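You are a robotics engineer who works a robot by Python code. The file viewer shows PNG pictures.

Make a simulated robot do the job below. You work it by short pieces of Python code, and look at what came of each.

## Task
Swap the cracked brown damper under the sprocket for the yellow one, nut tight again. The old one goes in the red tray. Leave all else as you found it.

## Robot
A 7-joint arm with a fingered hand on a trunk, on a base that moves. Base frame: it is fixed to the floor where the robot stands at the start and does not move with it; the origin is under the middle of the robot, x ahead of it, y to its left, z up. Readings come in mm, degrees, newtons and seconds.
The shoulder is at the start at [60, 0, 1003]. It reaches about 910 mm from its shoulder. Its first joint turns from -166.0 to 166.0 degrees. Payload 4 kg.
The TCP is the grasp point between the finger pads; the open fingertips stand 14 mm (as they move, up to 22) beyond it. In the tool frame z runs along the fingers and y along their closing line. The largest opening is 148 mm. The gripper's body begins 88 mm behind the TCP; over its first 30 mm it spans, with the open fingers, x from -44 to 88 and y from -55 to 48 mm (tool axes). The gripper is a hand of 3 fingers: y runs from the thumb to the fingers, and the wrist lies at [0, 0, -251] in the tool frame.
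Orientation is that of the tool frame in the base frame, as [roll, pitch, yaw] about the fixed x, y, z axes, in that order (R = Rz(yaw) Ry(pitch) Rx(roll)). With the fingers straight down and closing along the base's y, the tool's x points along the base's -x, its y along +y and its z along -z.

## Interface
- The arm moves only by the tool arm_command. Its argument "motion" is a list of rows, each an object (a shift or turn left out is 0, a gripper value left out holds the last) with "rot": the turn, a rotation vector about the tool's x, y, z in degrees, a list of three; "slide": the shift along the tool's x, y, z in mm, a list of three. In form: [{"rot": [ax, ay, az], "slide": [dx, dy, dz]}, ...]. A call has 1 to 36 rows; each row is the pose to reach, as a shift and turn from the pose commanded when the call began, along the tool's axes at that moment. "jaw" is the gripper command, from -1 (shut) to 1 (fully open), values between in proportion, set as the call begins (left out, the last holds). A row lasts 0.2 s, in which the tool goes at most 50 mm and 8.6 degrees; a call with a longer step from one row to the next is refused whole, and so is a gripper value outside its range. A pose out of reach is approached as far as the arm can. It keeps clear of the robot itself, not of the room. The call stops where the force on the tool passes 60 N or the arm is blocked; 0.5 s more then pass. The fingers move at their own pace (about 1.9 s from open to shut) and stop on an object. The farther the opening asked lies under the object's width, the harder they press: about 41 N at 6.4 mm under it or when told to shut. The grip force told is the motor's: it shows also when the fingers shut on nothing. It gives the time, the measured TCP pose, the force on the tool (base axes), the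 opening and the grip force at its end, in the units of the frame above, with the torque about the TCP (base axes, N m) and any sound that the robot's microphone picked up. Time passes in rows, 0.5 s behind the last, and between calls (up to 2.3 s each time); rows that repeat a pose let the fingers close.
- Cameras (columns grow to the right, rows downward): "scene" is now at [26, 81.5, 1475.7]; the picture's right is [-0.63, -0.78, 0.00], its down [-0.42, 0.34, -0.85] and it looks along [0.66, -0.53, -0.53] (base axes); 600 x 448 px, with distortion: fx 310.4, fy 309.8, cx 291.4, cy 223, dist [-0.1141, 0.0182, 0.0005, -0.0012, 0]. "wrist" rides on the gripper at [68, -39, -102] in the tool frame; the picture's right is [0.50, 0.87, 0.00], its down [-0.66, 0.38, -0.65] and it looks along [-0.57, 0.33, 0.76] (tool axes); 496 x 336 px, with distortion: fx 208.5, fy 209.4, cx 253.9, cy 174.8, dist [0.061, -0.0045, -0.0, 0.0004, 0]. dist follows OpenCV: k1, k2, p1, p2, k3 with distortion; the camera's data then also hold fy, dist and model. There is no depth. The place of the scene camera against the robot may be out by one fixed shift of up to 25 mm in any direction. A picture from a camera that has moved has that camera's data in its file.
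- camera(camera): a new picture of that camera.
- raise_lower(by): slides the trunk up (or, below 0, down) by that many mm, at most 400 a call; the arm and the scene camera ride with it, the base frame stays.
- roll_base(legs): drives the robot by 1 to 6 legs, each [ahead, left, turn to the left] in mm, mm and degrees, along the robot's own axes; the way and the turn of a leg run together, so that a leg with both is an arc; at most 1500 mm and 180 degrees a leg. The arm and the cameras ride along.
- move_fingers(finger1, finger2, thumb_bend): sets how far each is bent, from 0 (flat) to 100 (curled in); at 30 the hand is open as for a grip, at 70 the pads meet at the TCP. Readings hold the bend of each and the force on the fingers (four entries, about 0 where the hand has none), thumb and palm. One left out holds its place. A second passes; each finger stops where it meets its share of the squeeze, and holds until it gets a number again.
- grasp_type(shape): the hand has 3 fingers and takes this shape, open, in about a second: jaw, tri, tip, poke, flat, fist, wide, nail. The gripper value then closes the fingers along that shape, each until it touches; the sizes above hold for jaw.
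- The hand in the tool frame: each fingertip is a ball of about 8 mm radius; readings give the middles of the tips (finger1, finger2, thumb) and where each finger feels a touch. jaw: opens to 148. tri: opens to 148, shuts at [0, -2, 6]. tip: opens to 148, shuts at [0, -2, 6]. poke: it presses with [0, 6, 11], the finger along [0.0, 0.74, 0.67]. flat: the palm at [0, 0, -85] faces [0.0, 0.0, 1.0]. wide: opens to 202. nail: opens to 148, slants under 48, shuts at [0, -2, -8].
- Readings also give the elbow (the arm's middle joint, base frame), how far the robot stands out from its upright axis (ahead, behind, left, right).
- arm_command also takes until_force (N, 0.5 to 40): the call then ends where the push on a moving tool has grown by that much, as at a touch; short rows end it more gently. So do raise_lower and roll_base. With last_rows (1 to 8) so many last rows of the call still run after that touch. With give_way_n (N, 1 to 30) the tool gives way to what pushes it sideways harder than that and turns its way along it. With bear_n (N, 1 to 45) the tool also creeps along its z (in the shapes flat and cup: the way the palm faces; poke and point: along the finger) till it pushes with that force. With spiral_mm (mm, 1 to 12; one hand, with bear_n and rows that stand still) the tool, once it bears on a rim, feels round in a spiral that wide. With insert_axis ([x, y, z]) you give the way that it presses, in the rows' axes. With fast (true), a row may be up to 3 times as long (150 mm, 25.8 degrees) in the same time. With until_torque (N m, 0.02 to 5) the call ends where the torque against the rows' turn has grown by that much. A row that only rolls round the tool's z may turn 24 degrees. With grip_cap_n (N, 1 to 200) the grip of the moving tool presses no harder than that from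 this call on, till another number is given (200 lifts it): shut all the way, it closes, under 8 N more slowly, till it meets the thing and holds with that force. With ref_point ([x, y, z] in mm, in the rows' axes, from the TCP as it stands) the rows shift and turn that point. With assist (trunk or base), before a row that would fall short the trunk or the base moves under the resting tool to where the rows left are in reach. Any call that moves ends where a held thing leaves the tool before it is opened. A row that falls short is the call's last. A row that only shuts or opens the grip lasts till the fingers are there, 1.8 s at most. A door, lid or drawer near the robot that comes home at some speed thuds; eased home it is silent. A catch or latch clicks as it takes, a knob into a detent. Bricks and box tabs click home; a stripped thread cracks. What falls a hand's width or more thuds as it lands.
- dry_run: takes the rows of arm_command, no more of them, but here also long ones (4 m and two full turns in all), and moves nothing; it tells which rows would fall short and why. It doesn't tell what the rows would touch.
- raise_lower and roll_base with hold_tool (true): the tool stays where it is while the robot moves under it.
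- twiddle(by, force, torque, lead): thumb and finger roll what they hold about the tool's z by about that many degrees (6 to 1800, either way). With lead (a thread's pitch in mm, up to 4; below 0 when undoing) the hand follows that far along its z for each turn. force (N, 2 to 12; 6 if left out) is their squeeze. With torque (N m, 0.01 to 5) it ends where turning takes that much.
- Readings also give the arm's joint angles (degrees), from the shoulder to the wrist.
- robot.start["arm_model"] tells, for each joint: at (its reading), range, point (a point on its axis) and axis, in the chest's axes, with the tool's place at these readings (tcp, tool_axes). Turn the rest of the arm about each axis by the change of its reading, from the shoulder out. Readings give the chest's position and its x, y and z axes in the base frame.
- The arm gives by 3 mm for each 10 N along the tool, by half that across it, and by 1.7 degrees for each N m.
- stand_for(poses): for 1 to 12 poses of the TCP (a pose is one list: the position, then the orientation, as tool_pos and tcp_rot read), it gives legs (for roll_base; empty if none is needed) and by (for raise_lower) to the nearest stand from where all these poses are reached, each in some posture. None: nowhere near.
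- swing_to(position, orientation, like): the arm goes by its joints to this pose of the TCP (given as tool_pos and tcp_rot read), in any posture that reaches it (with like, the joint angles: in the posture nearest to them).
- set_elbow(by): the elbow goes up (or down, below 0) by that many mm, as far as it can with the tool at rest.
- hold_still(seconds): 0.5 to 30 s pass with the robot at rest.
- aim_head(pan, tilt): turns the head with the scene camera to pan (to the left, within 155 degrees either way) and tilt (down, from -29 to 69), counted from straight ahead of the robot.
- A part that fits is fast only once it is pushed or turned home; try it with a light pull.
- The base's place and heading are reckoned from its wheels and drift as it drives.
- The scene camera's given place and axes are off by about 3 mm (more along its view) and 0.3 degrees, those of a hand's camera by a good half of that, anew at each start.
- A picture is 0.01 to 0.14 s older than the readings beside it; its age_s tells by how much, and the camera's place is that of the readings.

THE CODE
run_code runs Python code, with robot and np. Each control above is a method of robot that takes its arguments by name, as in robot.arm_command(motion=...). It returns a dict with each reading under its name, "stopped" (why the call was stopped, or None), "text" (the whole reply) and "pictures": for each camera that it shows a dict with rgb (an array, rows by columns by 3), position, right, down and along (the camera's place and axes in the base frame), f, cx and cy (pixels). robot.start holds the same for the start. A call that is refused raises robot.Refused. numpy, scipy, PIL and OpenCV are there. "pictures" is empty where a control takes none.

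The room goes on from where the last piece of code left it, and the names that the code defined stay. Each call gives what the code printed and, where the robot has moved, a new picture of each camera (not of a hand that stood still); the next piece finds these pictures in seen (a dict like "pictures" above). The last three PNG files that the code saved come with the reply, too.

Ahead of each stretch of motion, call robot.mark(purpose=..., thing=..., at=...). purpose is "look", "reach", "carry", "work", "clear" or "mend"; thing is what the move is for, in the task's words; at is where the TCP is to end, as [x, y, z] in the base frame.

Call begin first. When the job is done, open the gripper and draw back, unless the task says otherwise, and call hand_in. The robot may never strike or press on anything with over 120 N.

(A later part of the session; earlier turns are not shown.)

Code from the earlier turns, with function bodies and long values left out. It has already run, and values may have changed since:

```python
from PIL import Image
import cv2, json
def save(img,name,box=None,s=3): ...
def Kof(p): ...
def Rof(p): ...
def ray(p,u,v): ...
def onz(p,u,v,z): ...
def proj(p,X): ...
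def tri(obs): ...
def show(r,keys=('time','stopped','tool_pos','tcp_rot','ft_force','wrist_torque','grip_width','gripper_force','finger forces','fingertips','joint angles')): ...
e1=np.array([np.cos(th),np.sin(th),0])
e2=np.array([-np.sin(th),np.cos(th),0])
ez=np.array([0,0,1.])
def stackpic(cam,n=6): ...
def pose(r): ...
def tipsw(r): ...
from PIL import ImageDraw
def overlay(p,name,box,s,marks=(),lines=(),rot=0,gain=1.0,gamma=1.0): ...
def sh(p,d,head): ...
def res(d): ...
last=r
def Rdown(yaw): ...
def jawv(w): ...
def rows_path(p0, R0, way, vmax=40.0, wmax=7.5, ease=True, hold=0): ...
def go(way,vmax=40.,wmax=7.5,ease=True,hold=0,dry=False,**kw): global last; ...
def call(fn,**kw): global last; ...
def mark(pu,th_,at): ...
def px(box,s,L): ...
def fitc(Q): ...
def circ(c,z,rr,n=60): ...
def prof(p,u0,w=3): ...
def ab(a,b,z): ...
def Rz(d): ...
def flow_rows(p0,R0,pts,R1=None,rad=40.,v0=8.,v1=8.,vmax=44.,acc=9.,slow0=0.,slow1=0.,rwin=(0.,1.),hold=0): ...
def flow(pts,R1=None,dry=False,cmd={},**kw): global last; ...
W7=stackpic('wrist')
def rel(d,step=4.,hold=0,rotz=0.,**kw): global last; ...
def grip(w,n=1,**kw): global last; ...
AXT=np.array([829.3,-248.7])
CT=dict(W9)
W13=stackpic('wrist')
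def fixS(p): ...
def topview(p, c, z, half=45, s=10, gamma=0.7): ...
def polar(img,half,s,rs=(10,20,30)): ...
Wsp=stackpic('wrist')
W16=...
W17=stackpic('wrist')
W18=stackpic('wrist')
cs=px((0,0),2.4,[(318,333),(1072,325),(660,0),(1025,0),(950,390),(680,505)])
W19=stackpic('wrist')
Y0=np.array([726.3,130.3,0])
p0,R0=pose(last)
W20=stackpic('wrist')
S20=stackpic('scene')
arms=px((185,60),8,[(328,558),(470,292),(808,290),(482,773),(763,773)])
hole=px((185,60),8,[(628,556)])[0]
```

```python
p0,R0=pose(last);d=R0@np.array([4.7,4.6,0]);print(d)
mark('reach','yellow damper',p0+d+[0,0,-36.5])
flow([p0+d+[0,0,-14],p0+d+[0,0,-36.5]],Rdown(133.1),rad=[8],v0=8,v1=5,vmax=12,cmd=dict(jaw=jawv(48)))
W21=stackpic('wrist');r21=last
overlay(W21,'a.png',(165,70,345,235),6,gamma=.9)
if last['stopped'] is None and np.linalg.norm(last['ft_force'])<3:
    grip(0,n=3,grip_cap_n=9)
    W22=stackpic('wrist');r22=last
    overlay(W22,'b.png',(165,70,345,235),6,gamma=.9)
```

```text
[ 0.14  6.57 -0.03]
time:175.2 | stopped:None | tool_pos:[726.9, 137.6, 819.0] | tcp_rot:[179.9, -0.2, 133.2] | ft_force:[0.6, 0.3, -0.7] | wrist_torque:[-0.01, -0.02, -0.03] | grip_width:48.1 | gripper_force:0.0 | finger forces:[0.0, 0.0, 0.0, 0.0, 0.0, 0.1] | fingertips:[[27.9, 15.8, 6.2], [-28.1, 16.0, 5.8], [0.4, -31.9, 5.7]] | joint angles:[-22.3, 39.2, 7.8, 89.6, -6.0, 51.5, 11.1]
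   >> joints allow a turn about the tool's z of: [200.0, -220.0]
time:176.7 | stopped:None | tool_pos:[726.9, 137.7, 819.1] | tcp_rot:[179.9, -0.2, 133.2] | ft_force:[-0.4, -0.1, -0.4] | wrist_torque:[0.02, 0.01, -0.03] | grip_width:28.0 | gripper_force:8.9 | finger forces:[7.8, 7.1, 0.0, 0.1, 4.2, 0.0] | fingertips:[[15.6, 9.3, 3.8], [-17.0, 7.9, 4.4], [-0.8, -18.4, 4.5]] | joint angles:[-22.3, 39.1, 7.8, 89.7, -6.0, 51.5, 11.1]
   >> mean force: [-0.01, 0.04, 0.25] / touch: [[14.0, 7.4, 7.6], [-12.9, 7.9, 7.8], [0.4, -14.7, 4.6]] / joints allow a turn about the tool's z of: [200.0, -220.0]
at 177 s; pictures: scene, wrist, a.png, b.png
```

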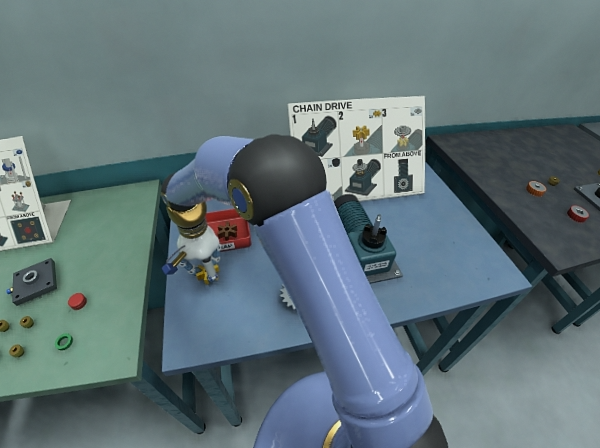

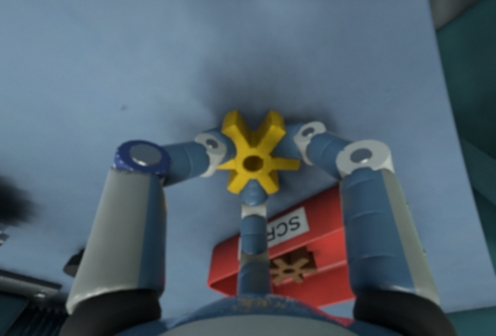

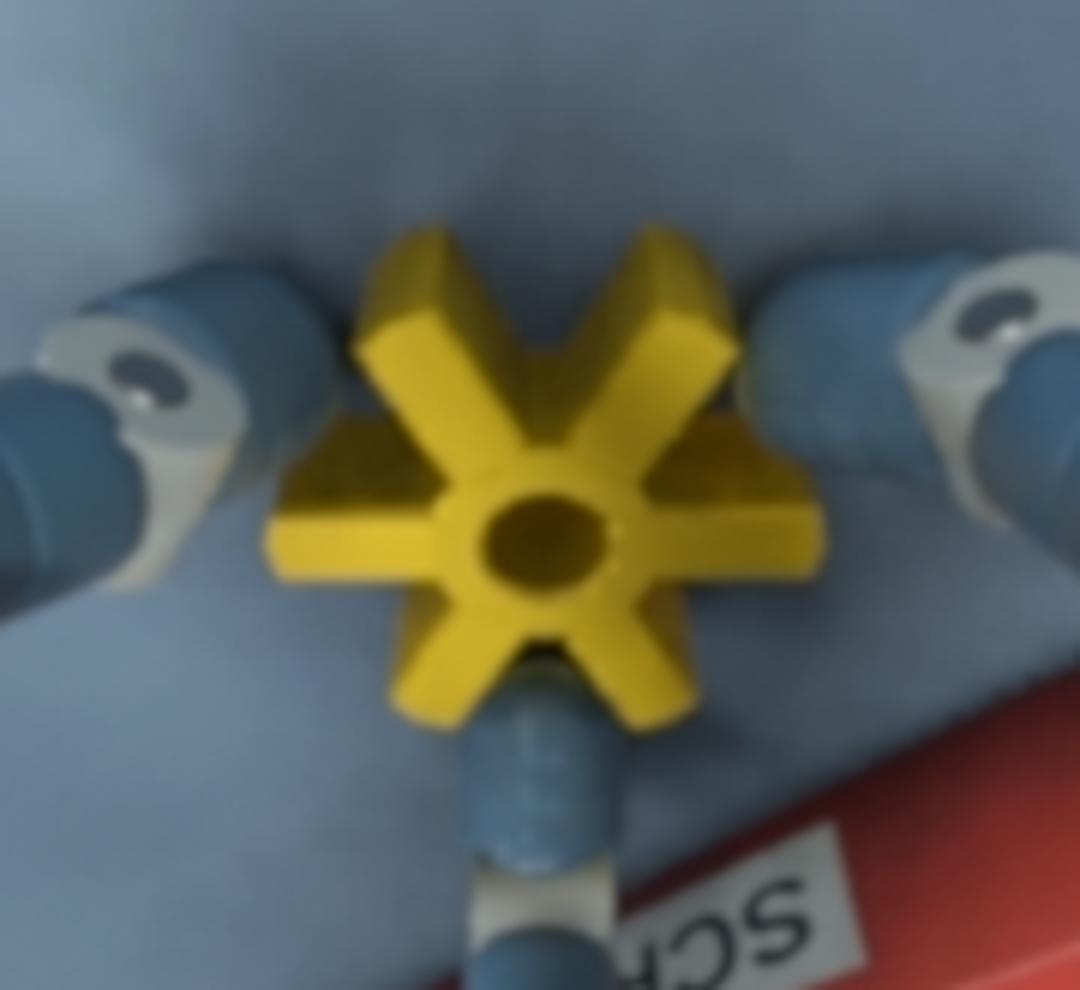

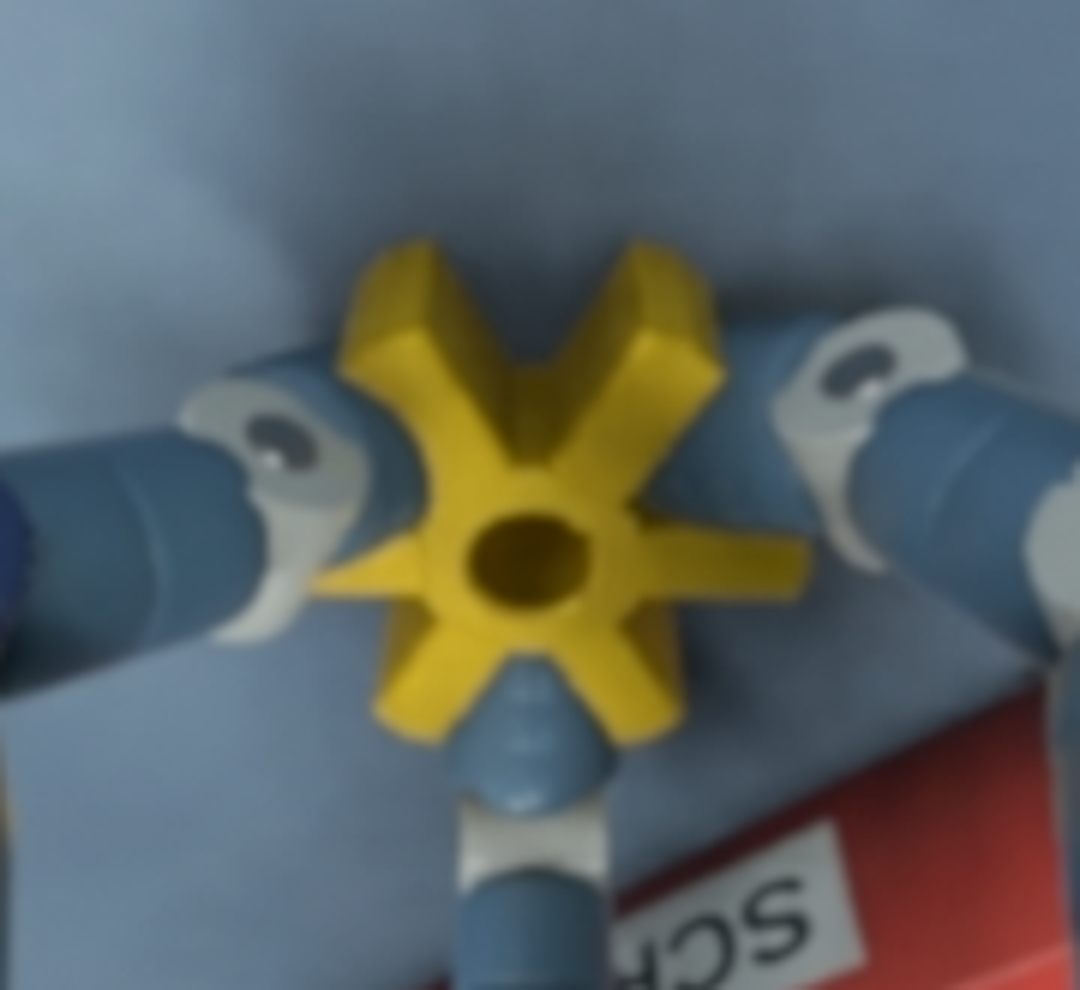

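```python
p0,R0=pose(last)
mark('carry','yellow damper',np.r_[AXT,931])
T=np.array([829.5,-247.6,0])
pts=[p0+[0,0,110],ab(690,-400,1022),T+[0,0,1022],T+[0,0,1003]]
print(flow(pts,Rdown(143),dry=True,rad=[70,70,18],slow0=6,v1=5,vmax=42))
flow(pts,Rdown(143),rad=[70,70,18],slow0=6,v1=5,vmax=42,acc=8,hold=1,rwin=(.1,.9))
W23=stackpic('wrist');S23=stackpic('scene');r23=last
print(W23['position'],W17['position'])
overlay(W23,'a.png',(165,30,345,235),5,gamma=.7)
overlay(S23,'b.png',(345,165,415,260),11,gamma=.6)
```

```text
(17, 'every row is in reach\nfingertips at the last pose, as now bent (base frame): [[820.0, -232.0, 999.0], [846.0, -253.0, 999.0], [816.0, -264.0, 999.0]]')
time:180.7 | stopped:None | tool_pos:[828.6, -249.0, 1002.6] | tcp_rot:[180.0, 0.1, 142.9] | ft_force:[0.3, -0.3, -0.2] | wrist_torque:[0.01, -0.01, 0.01] | grip_width:26.1 | gripper_force:8.0 | finger forces:[11.3, 11.5, 0.1, 0.0, 3.2, 0.0] | fingertips:[[15.8, 9.5, 4.1], [-16.2, 8.6, 5.0], [0.4, -16.7, 3.5]] | joint angles:[16.9, 13.6, -4.7, 94.8, 1.1, 71.5, -52.5]
   >> touch: [[14.6, 9.6, 8.6], [-13.9, 9.3, 10.2], [1.0, -14.7, 4.4]] / joints allow a turn about the tool's z of: [230.0, -120.0]
[ 751.2 -238.3 1106.7] [ 752.  -237.8 1110.3]
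at 181 s; pictures: scene, wrist, a.png, b.png
```

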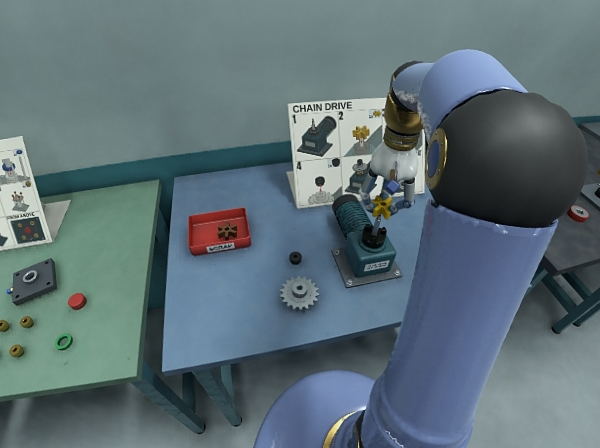

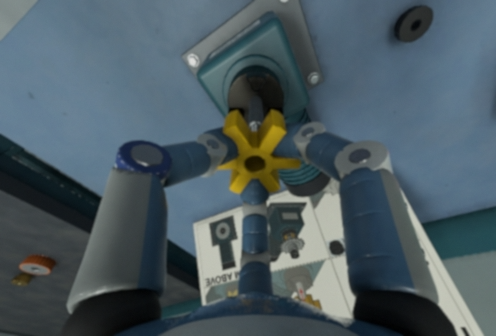

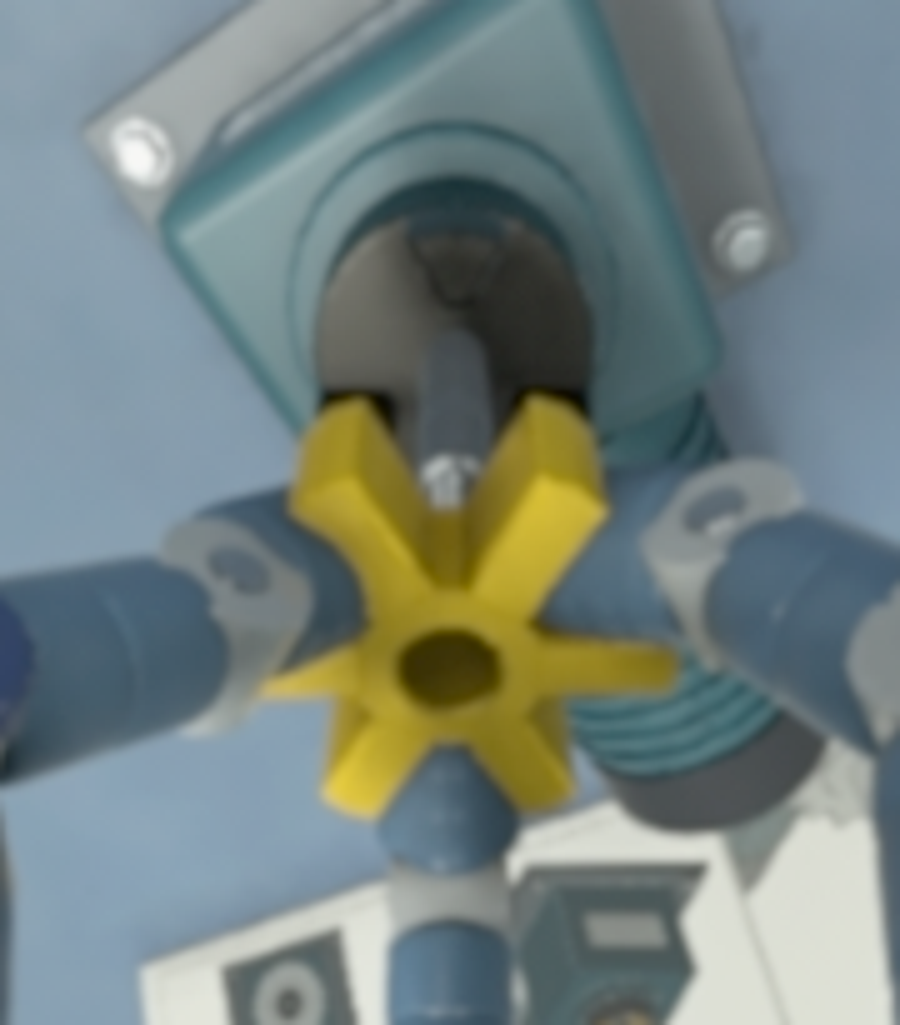

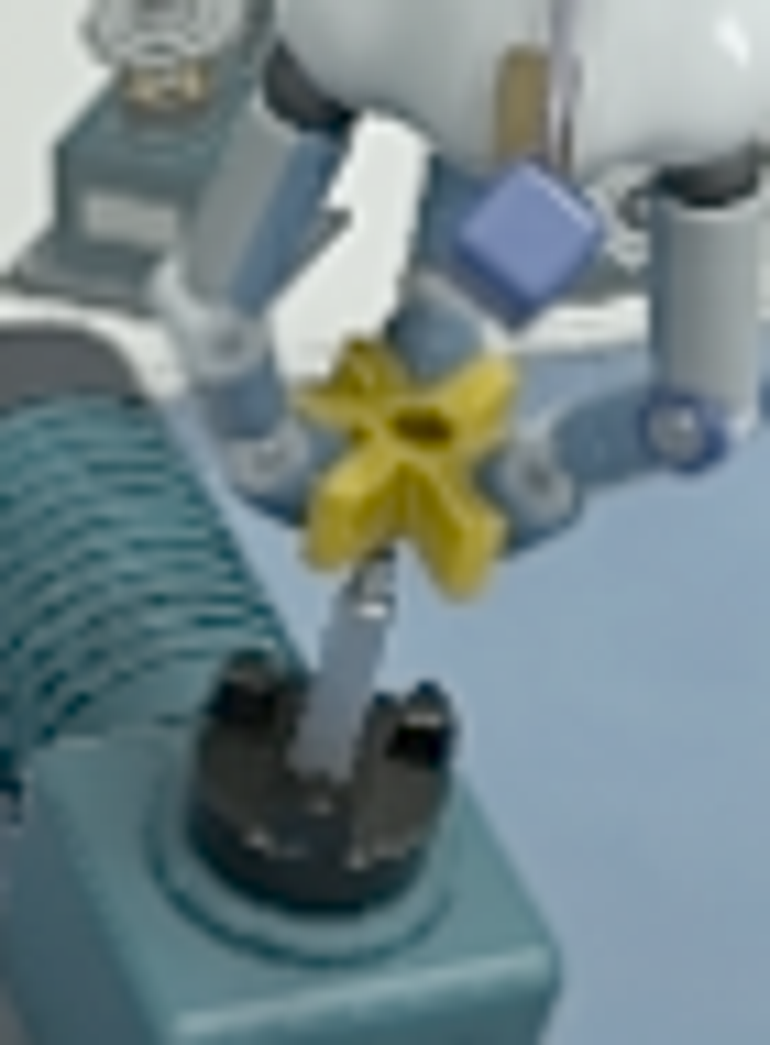

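```python
def toolview(p,z,c=(0,0),half=40,s=12,gamma=.6):
    # tool frame plane z; turned so that the camera's azimuth points up
    n=int(2*half*s);g=(np.arange(n)+.5)/s-half
    U,V=np.meshgrid(g,g);ur=np.array([.5,np.sqrt(.75)]);ud=np.array([-np.sqrt(.75),.5])
    XY=np.array(c)+U.reshape(-1,1)*ur+V.reshape(-1,1)*ud
    uv=proj(CT,np.c_[XY,np.full(n*n,z)]).astype(np.float32).reshape(n,n,2)
    a=cv2.remap(p['rgb'],uv[...,0],uv[...,1],cv2.INTER_CUBIC);im=Image.fromarray((255*(a/255.)**gamma).astype(np.uint8));return im
def star(im,half=40,s=12,w=4.3,R=28,ang=0):
    d=ImageDraw.Draw(im);c=half*s
    for k in range(6):
        t=np.radians(60*k+ang);u=np.array([np.cos(t),np.sin(t)]);v=np.array([-u[1],u[0]])
        d.line([tuple(c+s*(u*a+v*b)) for a,b in((10,w),(R,w),(R,-w),(10,-w))],fill=(255,0,0))
    for rr in(6.3,R):d.ellipse([c-rr*s,c-rr*s,c+rr*s,c+rr*s],outline=(0,255,0))
    return im
hc=onz(CT,*px((165,30),5,[(449,668)])[0],-1.5);print(hc)
star(toolview(W23,-1.5,hc[:2],gamma=1)).save('a.png')
star(toolview(W23,1002.8-920,hc[:2],gamma=.5)).save('b.png')
star(toolview(W16,-0.5,onz(CT,*px((165,70),6,[(531,548)])[0],-.5)[:2],gamma=.5)).save('c.png')
```

```text
[-0.12  1.03 -1.5 ]
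at 181 s; pictures: a.png, b.png, c.png
```

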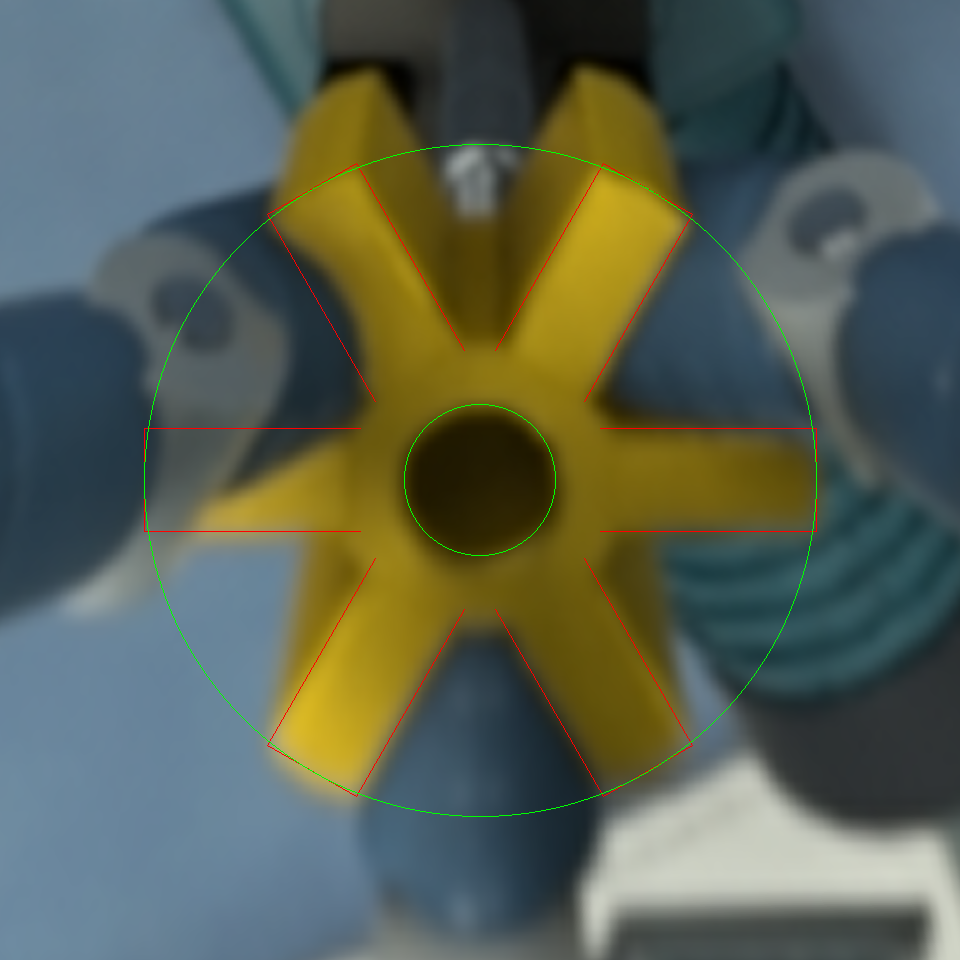

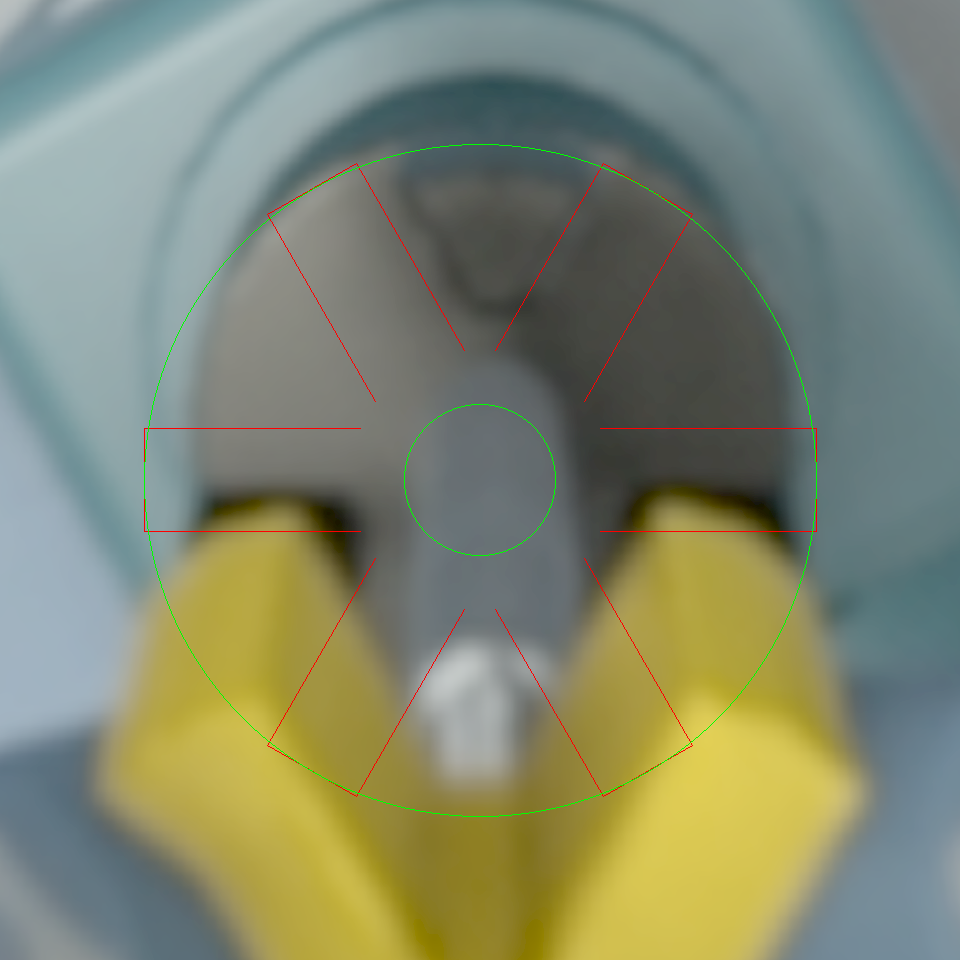

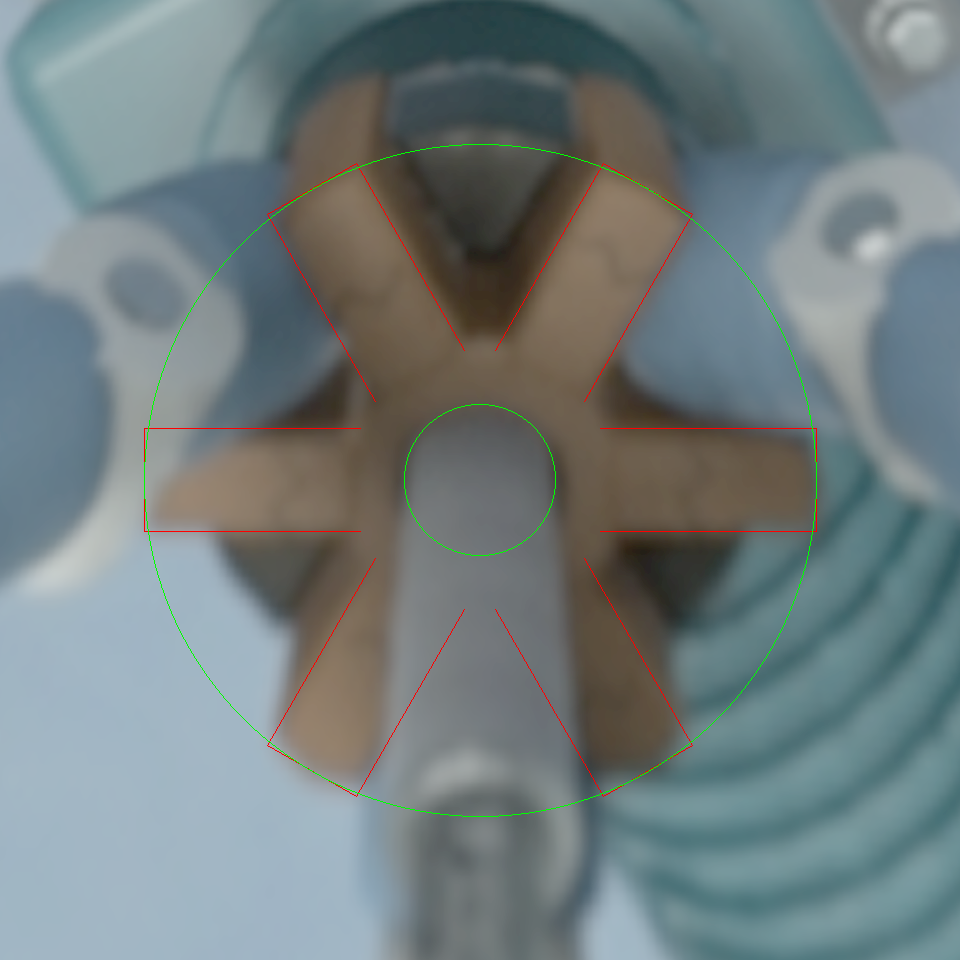

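```python
def down(shift,dz,step=4.,slowfrom=None,step2=2.,rotz=0.,**kw):
    global last
    p0,R0=pose(last);zs=[];z=0
    while z<dz-1e-6:
        z=min(dz,z+(step2 if slowfrom is not None and z>=slowfrom else step));zs.append(z)
    rows=[dict(slide=[float(x) for x in R0.T@np.array([shift[0],shift[1],-z])],rot=[float(x) for x in R0.T@ez*rotz]) for z in zs]
    last=robot.arm_command(motion=rows,**kw);show(last);return last
mark('work','yellow damper',np.r_[AXT,931])
down((0.4,0.8),77,step=4,slowfrom=56,step2=2.5,until_force=5)
W24=stackpic('wrist');S24=stackpic('scene');r24=last
print(W24['position'],W16['position'])
overlay(W24,'a.png',(165,70,345,235),6,gamma=.7)
overlay(S24,'b.png',(345,180,415,260),12,gamma=.6)
```

```text
time:183.0 | stopped:stopped in row 9: the force on the tool changed by as much as was asked; the commanded pose now lies on the row's line, as far along as the tool got | tool_pos:[828.4, -248.1, 975.6] | tcp_rot:[179.9, 0.2, 142.9] | ft_force:[1.2, 0.1, -1.2] | wrist_torque:[0.01, -0.03, 0.01] | grip_width:25.2 | gripper_force:9.1 | finger forces:[10.7, 9.0, 0.0, 0.0, 6.0, 0.0] | fingertips:[[15.8, 9.5, 4.1], [-17.1, 8.9, 4.9], [0.4, -16.7, 3.5]] | joint angles:[16.8, 14.8, -4.6, 98.3, 1.2, 66.8, -52.4]
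   >> touch: [[13.8, 7.7, 8.7], [-13.7, 8.0, 8.0], [0.5, -14.0, 6.1]] / joints allow a turn about the tool's z of: [280.0, -120.0] / stopped in row 9: the force on the tool changed by as much as was asked; the commanded pose now lies on the row's line, as far along as the tool got
[ 750.3 -237.8 1079.3] [ 750.5 -237.3 1033.2]
at 183 s; pictures: scene, wrist, a.png, b.png
```

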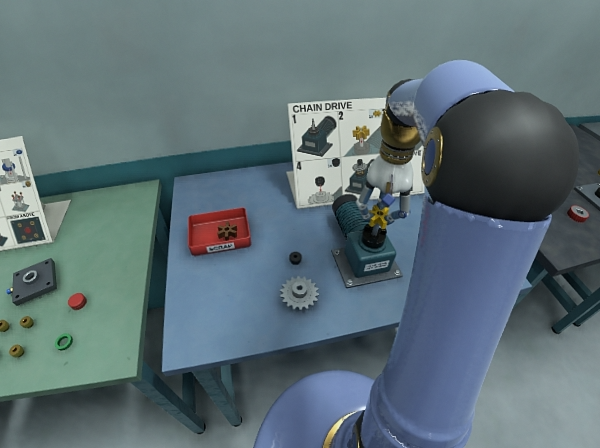

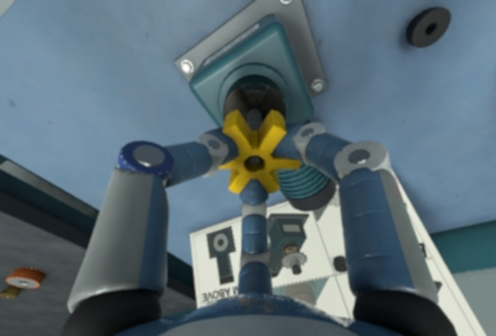

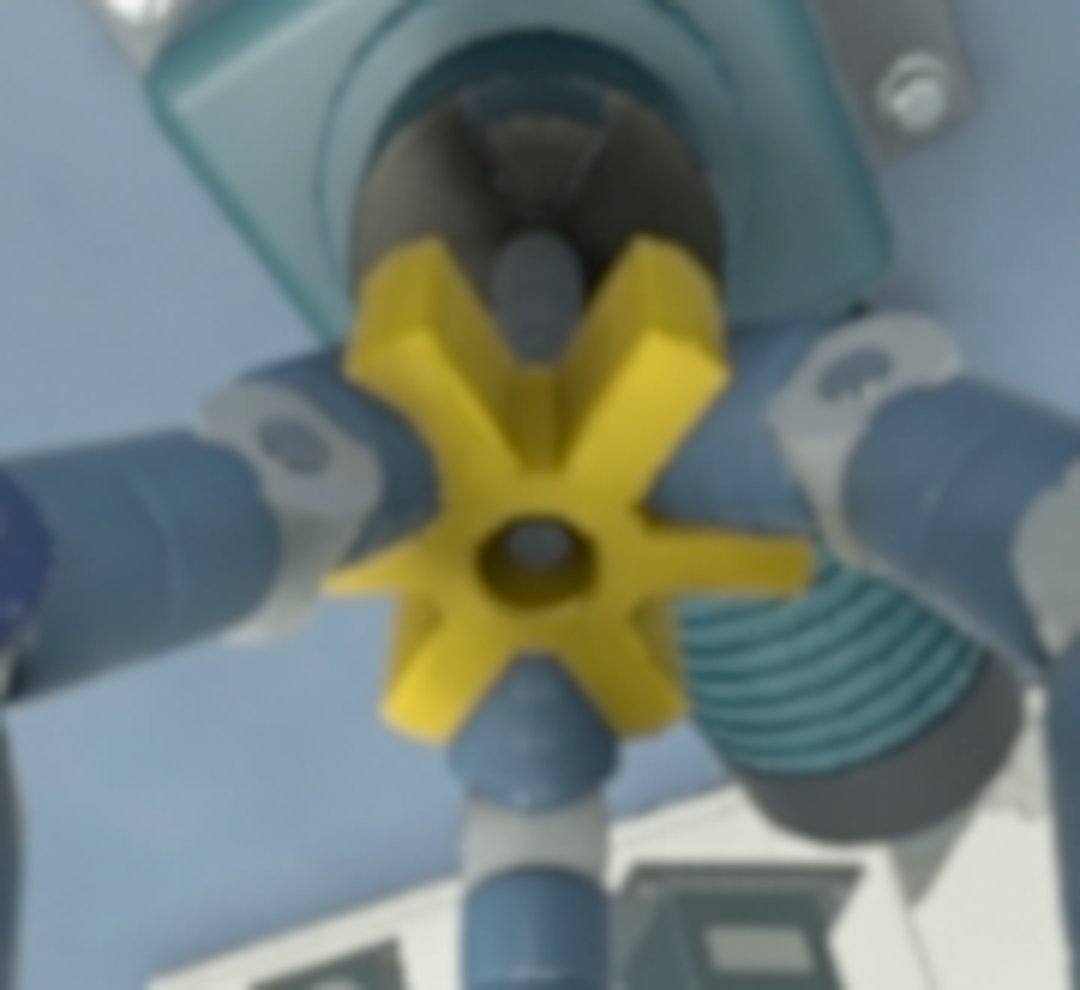

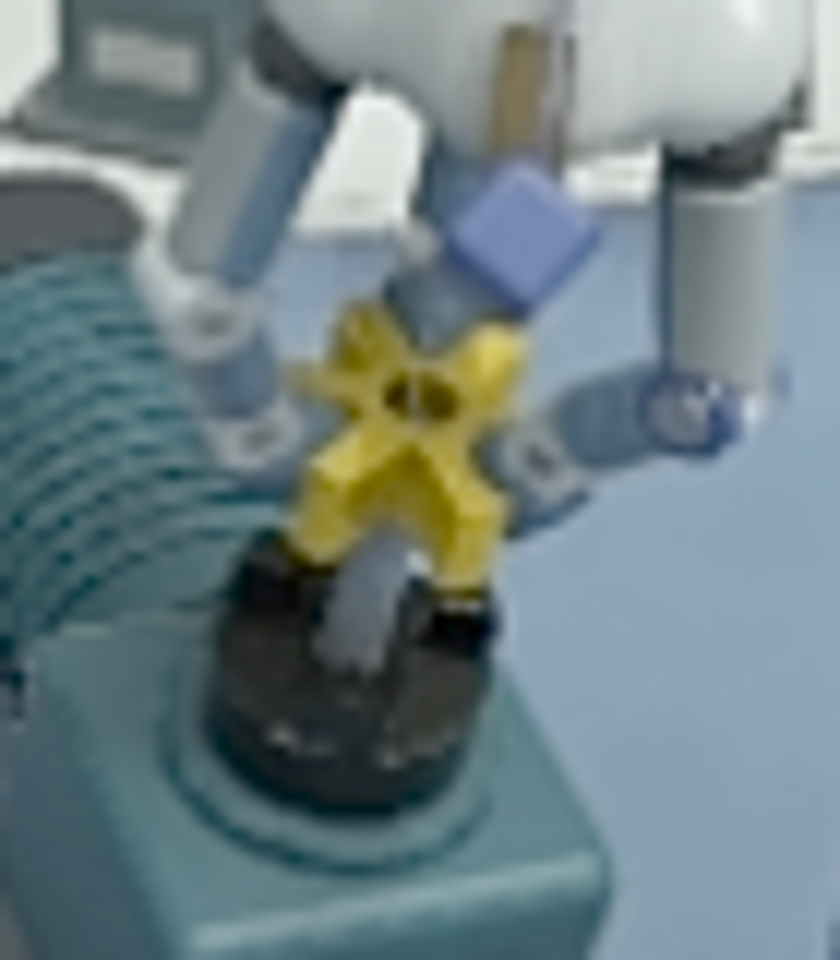

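```python
down((0.9,0.2),50,step=2.5,until_force=9)
W25=stackpic('wrist');S25=stackpic('scene');r25=last
print(W25['position'],W16['position'])
overlay(W25,'a.png',(165,70,345,235),6,gamma=.7)
overlay(S25,'b.png',(345,180,415,260),12,gamma=.6)
```

```text
time:187.2 | stopped:None | tool_pos:[829.2, -247.8, 929.9] | tcp_rot:[179.7, 0.2, 142.8] | ft_force:[0.1, 1.4, 4.1] | wrist_torque:[0.05, -0.12, -0.06] | grip_width:25.4 | gripper_force:9.1 | finger forces:[12.8, 12.2, 0.0, 0.0, 7.1, 0.1] | fingertips:[[15.8, 9.5, 4.1], [-15.7, 8.5, 4.4], [0.4, -16.7, 3.5]] | joint angles:[17.0, 17.7, -4.5, 103.0, 1.6, 59.1, -52.8]
   >> touch: [[13.6, 7.6, 8.7], [-13.7, 8.9, 9.0], [-0.8, -15.6, 6.4]] / joints allow a turn about the tool's z of: [270.0, -130.0]
[ 749.7 -237.  1032.4] [ 750.5 -237.3 1033.2]
at 187 s; pictures: scene, wrist, a.png, b.png
```

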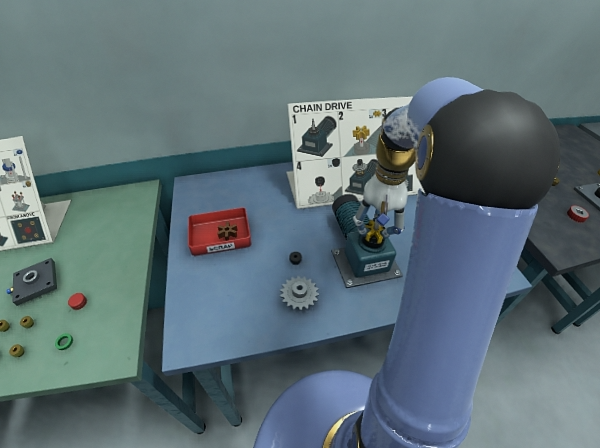

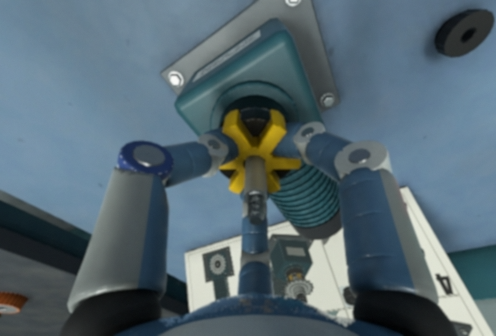

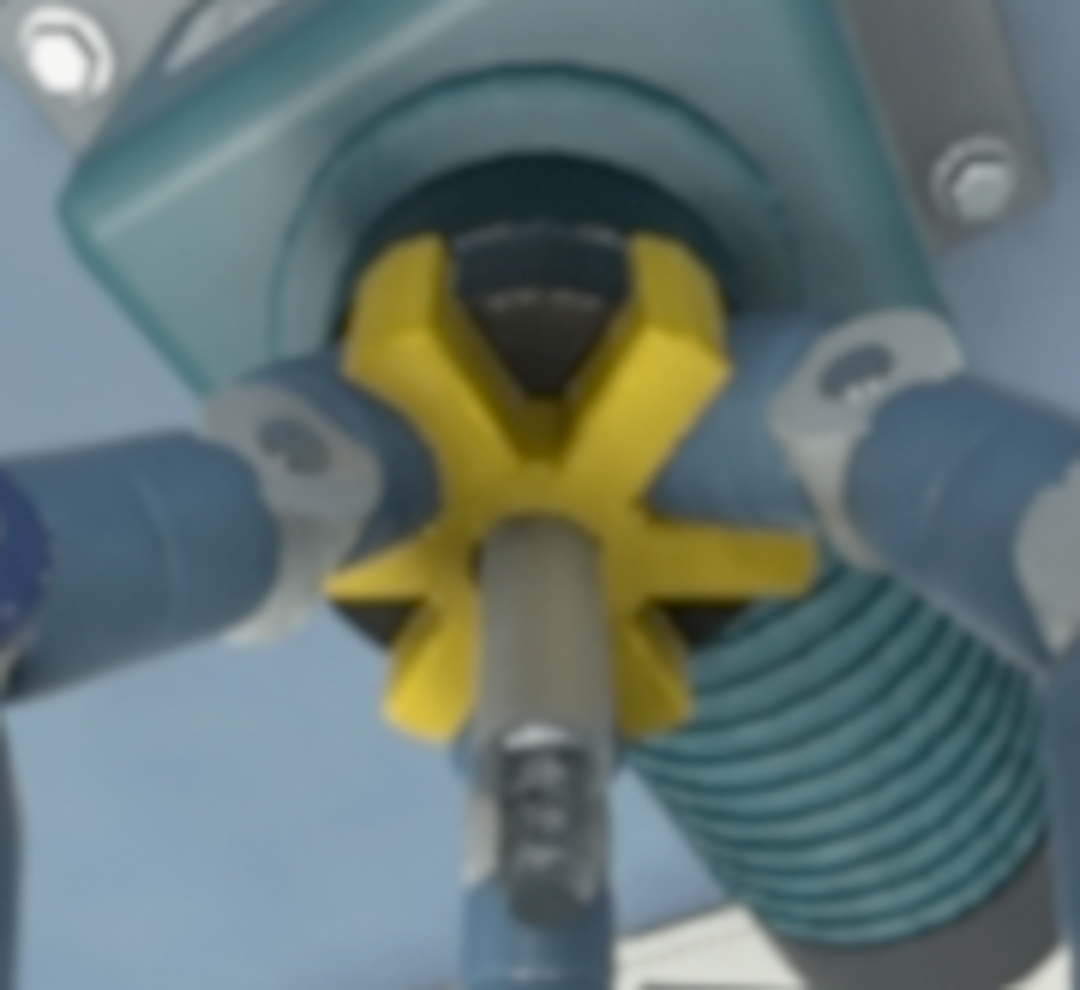

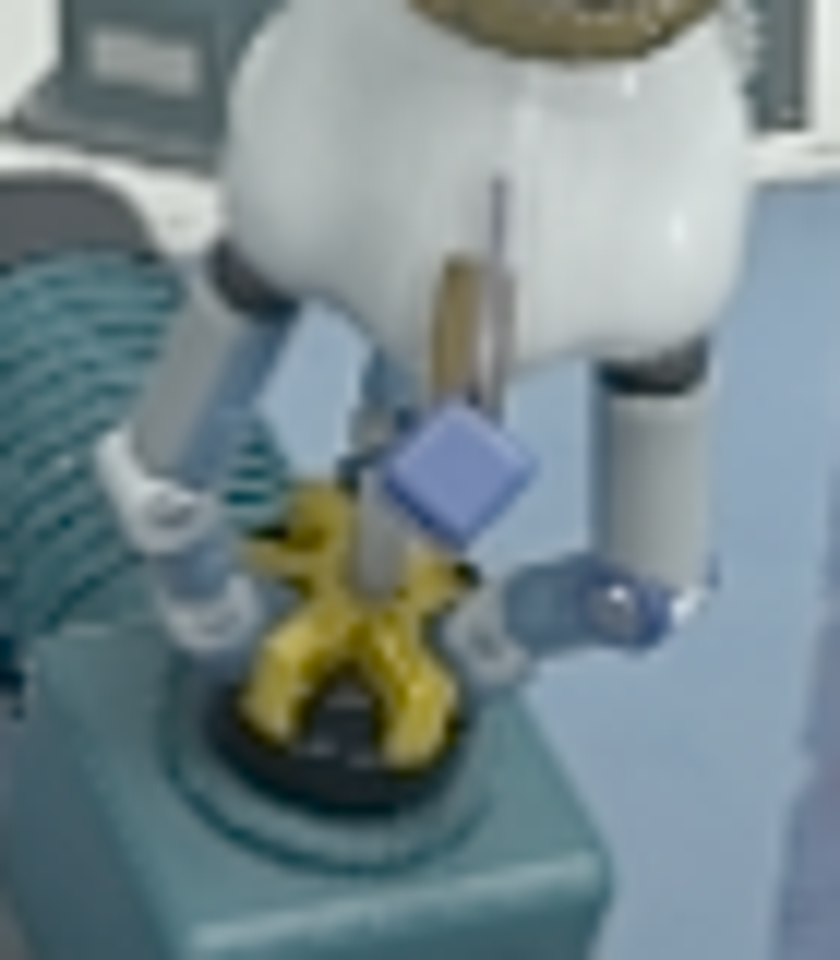

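```python
mark('clear','yellow damper',np.r_[AXT,1005])
grip(52)
W26=stackpic('wrist');r26=last
SP=np.array([703.0,-96.6,0])
mark('reach','sprocket',SP+[0,0,840.5])
p0,R0=pose(last)
pts=[p0+[0,0,88],ab(630,-400,1010),SP+[0,0,930],SP+[0,0,868]]
flow(pts,Rdown(143),rad=[22,70,50],slow0=12,v1=6,hold=1)
W27=stackpic('wrist');S27=stackpic('scene');r27=last
overlay(W26,'a.png',(165,70,345,235),6,gamma=.7)
overlay(W27,'b.png',(175,50,335,200),7,gamma=.8)
overlay(S27,'c.png',(345,200,405,260),14,gamma=.6)
```

```text
time:189.1 | stopped:None | tool_pos:[829.3, -247.9, 929.7] | tcp_rot:[180.0, 0.1, 142.9] | ft_force:[1.1, -0.2, 0.1] | wrist_torque:[0.04, 0.01, 0.0] | grip_width:54.1 | gripper_force:0.0 | finger forces:[0.0, 0.1, 0.1, 0.0, 0.0, 0.0] | fingertips:[[30.0, 16.7, 6.1], [-29.5, 17.5, 6.0], [-0.1, -34.1, 4.7]] | joint angles:[17.0, 17.7, -4.5, 103.0, 1.5, 59.2, -52.7]
   >> mean force: [-0.1, 0.59, 0.61] / joints allow a turn about the tool's z of: [270.0, -130.0]
time:192.2 | stopped:None | tool_pos:[703.3, -95.5, 864.4] | tcp_rot:[180.0, -0.1, 142.9] | ft_force:[0.0, -0.6, 0.3] | wrist_torque:[0.0, -0.01, 0.02] | grip_width:53.8 | gripper_force:0.0 | finger forces:[0.1, 0.0, 0.1, 0.0, 0.0, 0.1] | fingertips:[[30.0, 16.7, 6.1], [-29.6, 16.8, 4.8], [-0.1, -34.1, 4.7]] | joint angles:[0.4, 11.3, 6.7, 125.8, -1.7, 42.9, -23.3]
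   >> joints allow a turn about the tool's z of: [260.0, -210.0]
at 192 s; pictures: scene, wrist, a.png, b.png, c.png
```

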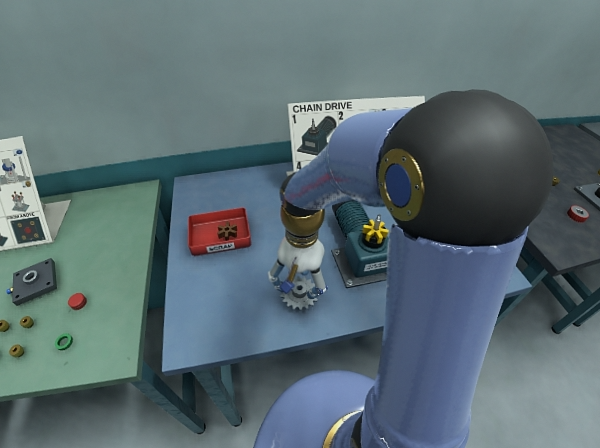

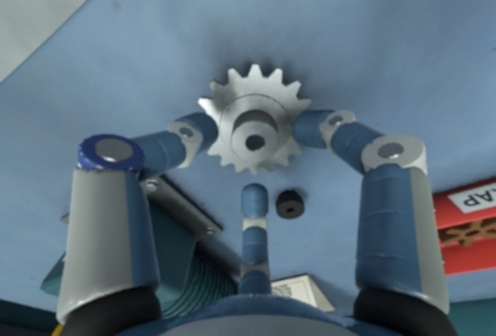

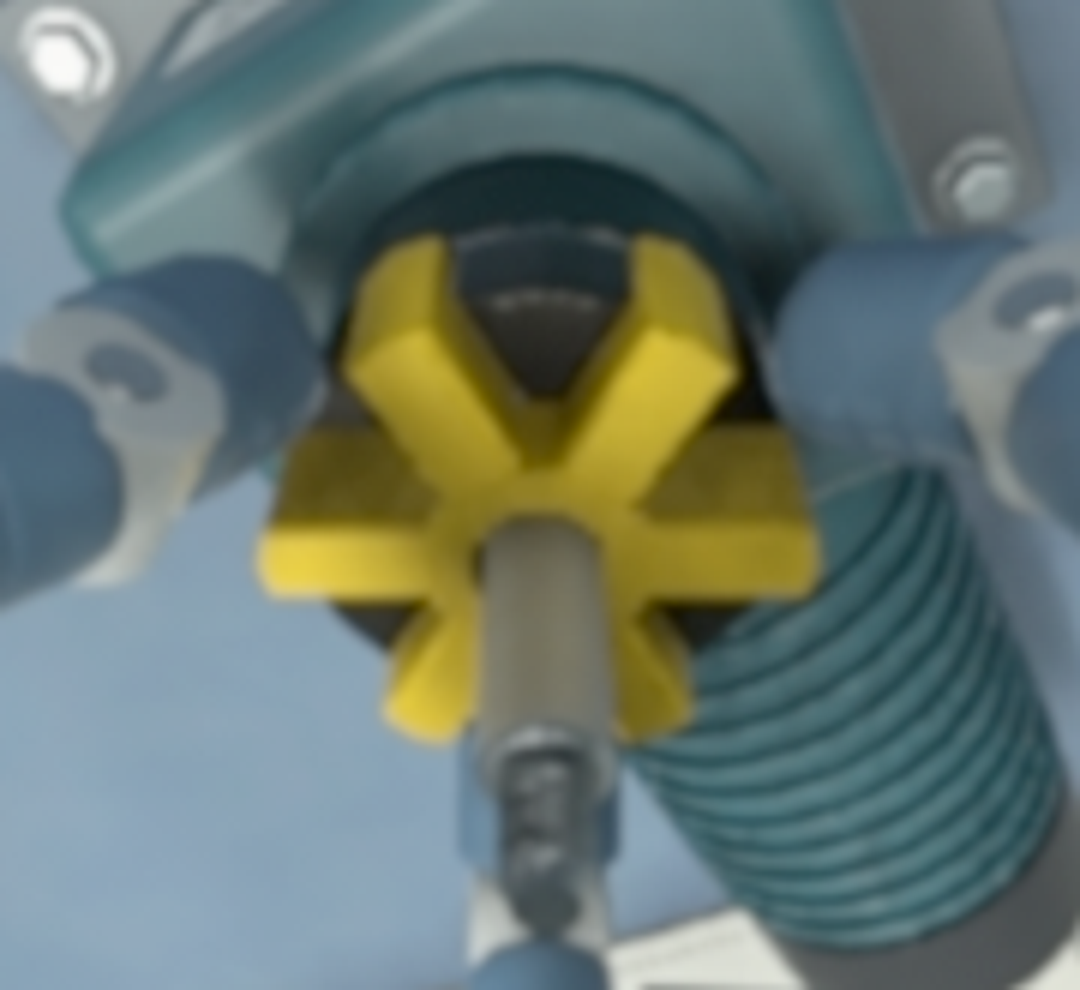

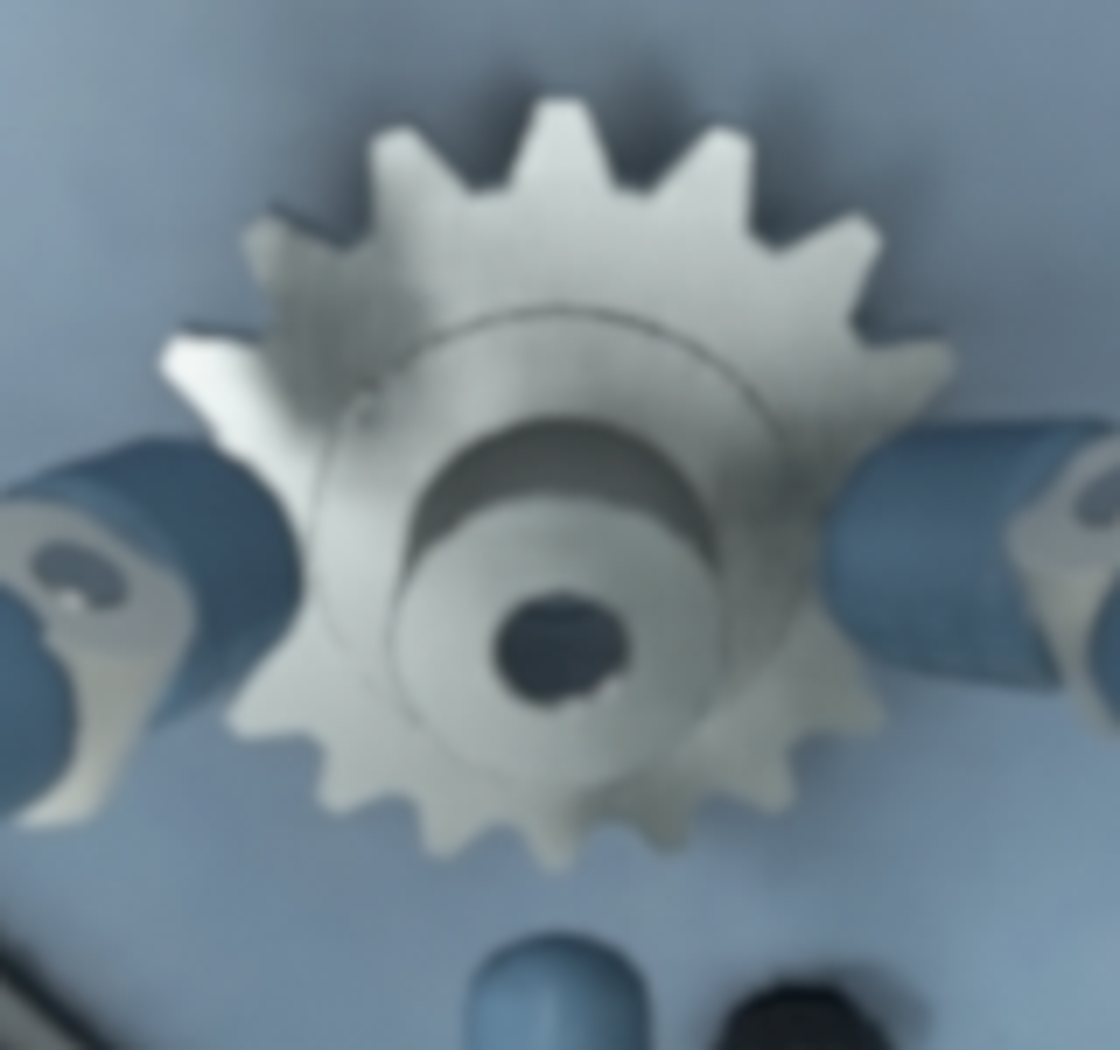

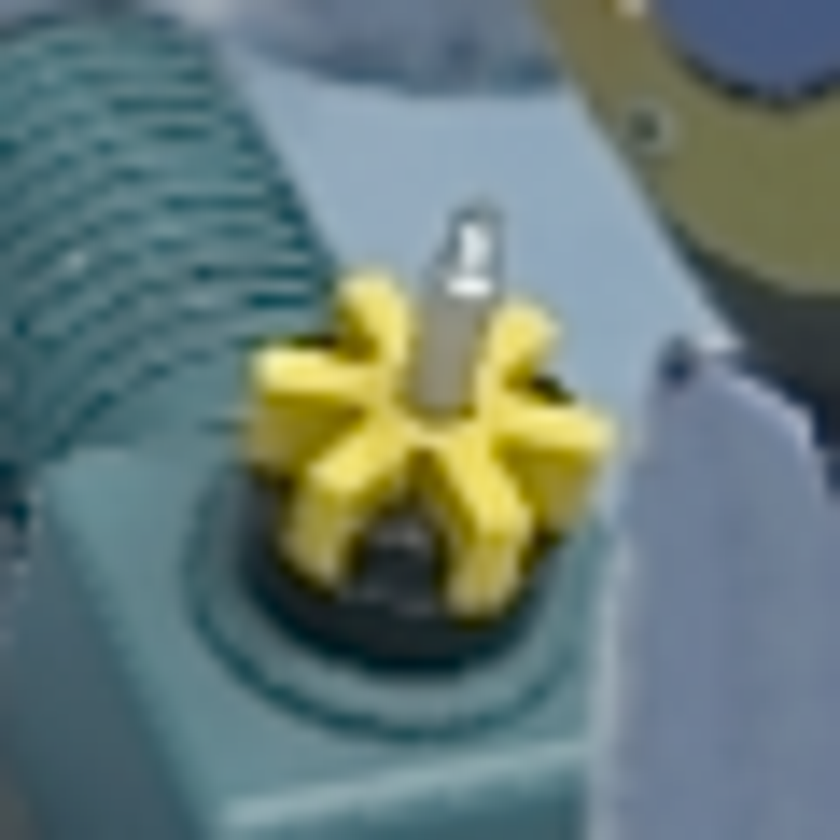

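```python
print(W27['position'],W13['position'],Wsp['position'])
hole=px((175,50),7,[(562,650)])[0]
tt=px((175,50),7,[(562,98),(730,133),(872,225),(950,355),(390,135),(255,225),(168,348),(232,728),(328,805),(437,857),(557,870),(675,848),(785,803)])
tt13=px((165,70),6,[(518,45),(687,72),(820,150),(355,88),(228,178),(178,530),(242,620),(343,688),(658,718),(765,675),(855,600),(918,500)])
for z in (15,17):
    Q=np.array([onz(CT,*q,z) for q in tt13]);c,rr,e=fitc(Q);print('ref',z,c,rr,e,np.mean((np.degrees(np.arctan2(Q[:,1]-c[1],Q[:,0]-c[0]))+40)%20))
for z in (38,40,42):
    Q=np.array([onz(CT,*q,z) for q in tt]);c,rr,e=fitc(Q);print(z,c,rr,e,np.mean((np.degrees(np.arctan2(Q[:,1]-c[1],Q[:,0]-c[0]))+40)%20),onz(CT,*hole,z-16))
```

```text
[623.5 -86.3 967.5] [ 702.9 -173.5  944.7] [ 703.  -174.3  943.8]
ref 15 [0.97 0.61] 43.16 0.18 7.420042402162522
ref 17 [-0.15  1.26] 43.89 0.18 7.420042402162527
38 [1.11 0.08] 43.73 0.35 10.230761278815752 [ 0.16  1.3  22.  ]
40 [0.16 0.63] 44.35 0.36 10.230761278815635 [-0.92  1.93 24.  ]
42 [-0.78  1.17] 44.97 0.37 10.230761278815635 [-1.99  2.57 26.  ]
at 192 s; pictures: none, as the robot has not moved
```

```python
p0,R0=pose(last);d=R0@np.array([0.3,-0.6,0])
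flow([p0+d+[0,0,-23.3]],v0=7,v1=5,vmax=10,cmd=dict(jaw=jawv(46)))
assert last['stopped'] is None
grip(0,n=2,grip_cap_n=25)
W28=stackpic('wrist');r28=last
overlay(W28,'a.png',(165,70,345,235),6,gamma=.8)
```

```text
time:193.3 | stopped:None | tool_pos:[702.3, -95.9, 840.2] | tcp_rot:[180.0, -0.1, 142.9] | ft_force:[-0.2, 0.3, 0.0] | wrist_torque:[0.0, 0.04, 0.0] | grip_width:44.3 | gripper_force:0.0 | finger forces:[0.0, 0.0, 0.0, 0.0, 0.0, 0.0] | fingertips:[[23.9, 13.4, 4.9], [-24.8, 13.8, 5.8], [0.8, -30.0, 6.3]] | joint angles:[0.2, 14.1, 6.5, 127.3, -2.3, 38.7, -22.9]
   >> joints allow a turn about the tool's z of: [260.0, -210.0]
time:194.9 | stopped:None | tool_pos:[702.0, -95.6, 839.7] | tcp_rot:[180.0, -0.1, 142.9] | ft_force:[-0.4, -0.1, 0.0] | wrist_torque:[-0.01, 0.03, -0.02] | grip_width:29.4 | gripper_force:17.6 | finger forces:[15.2, 15.8, 0.0, 0.0, 16.4, 0.0] | fingertips:[[19.3, 10.7, 4.8], [-20.4, 10.7, 4.9], [-0.1, -21.2, 5.0]] | joint angles:[0.2, 14.1, 6.5, 127.4, -2.3, 38.6, -22.8]
   >> mean force: [-0.21, -0.31, 0.15] / touch: [[15.5, 9.1, 5.1], [-15.5, 9.0, 5.8], [0.1, -14.9, 5.3]] / joints allow a turn about the tool's z of: [260.0, -210.0]
at 195 s; pictures: scene, wrist, a.png
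```

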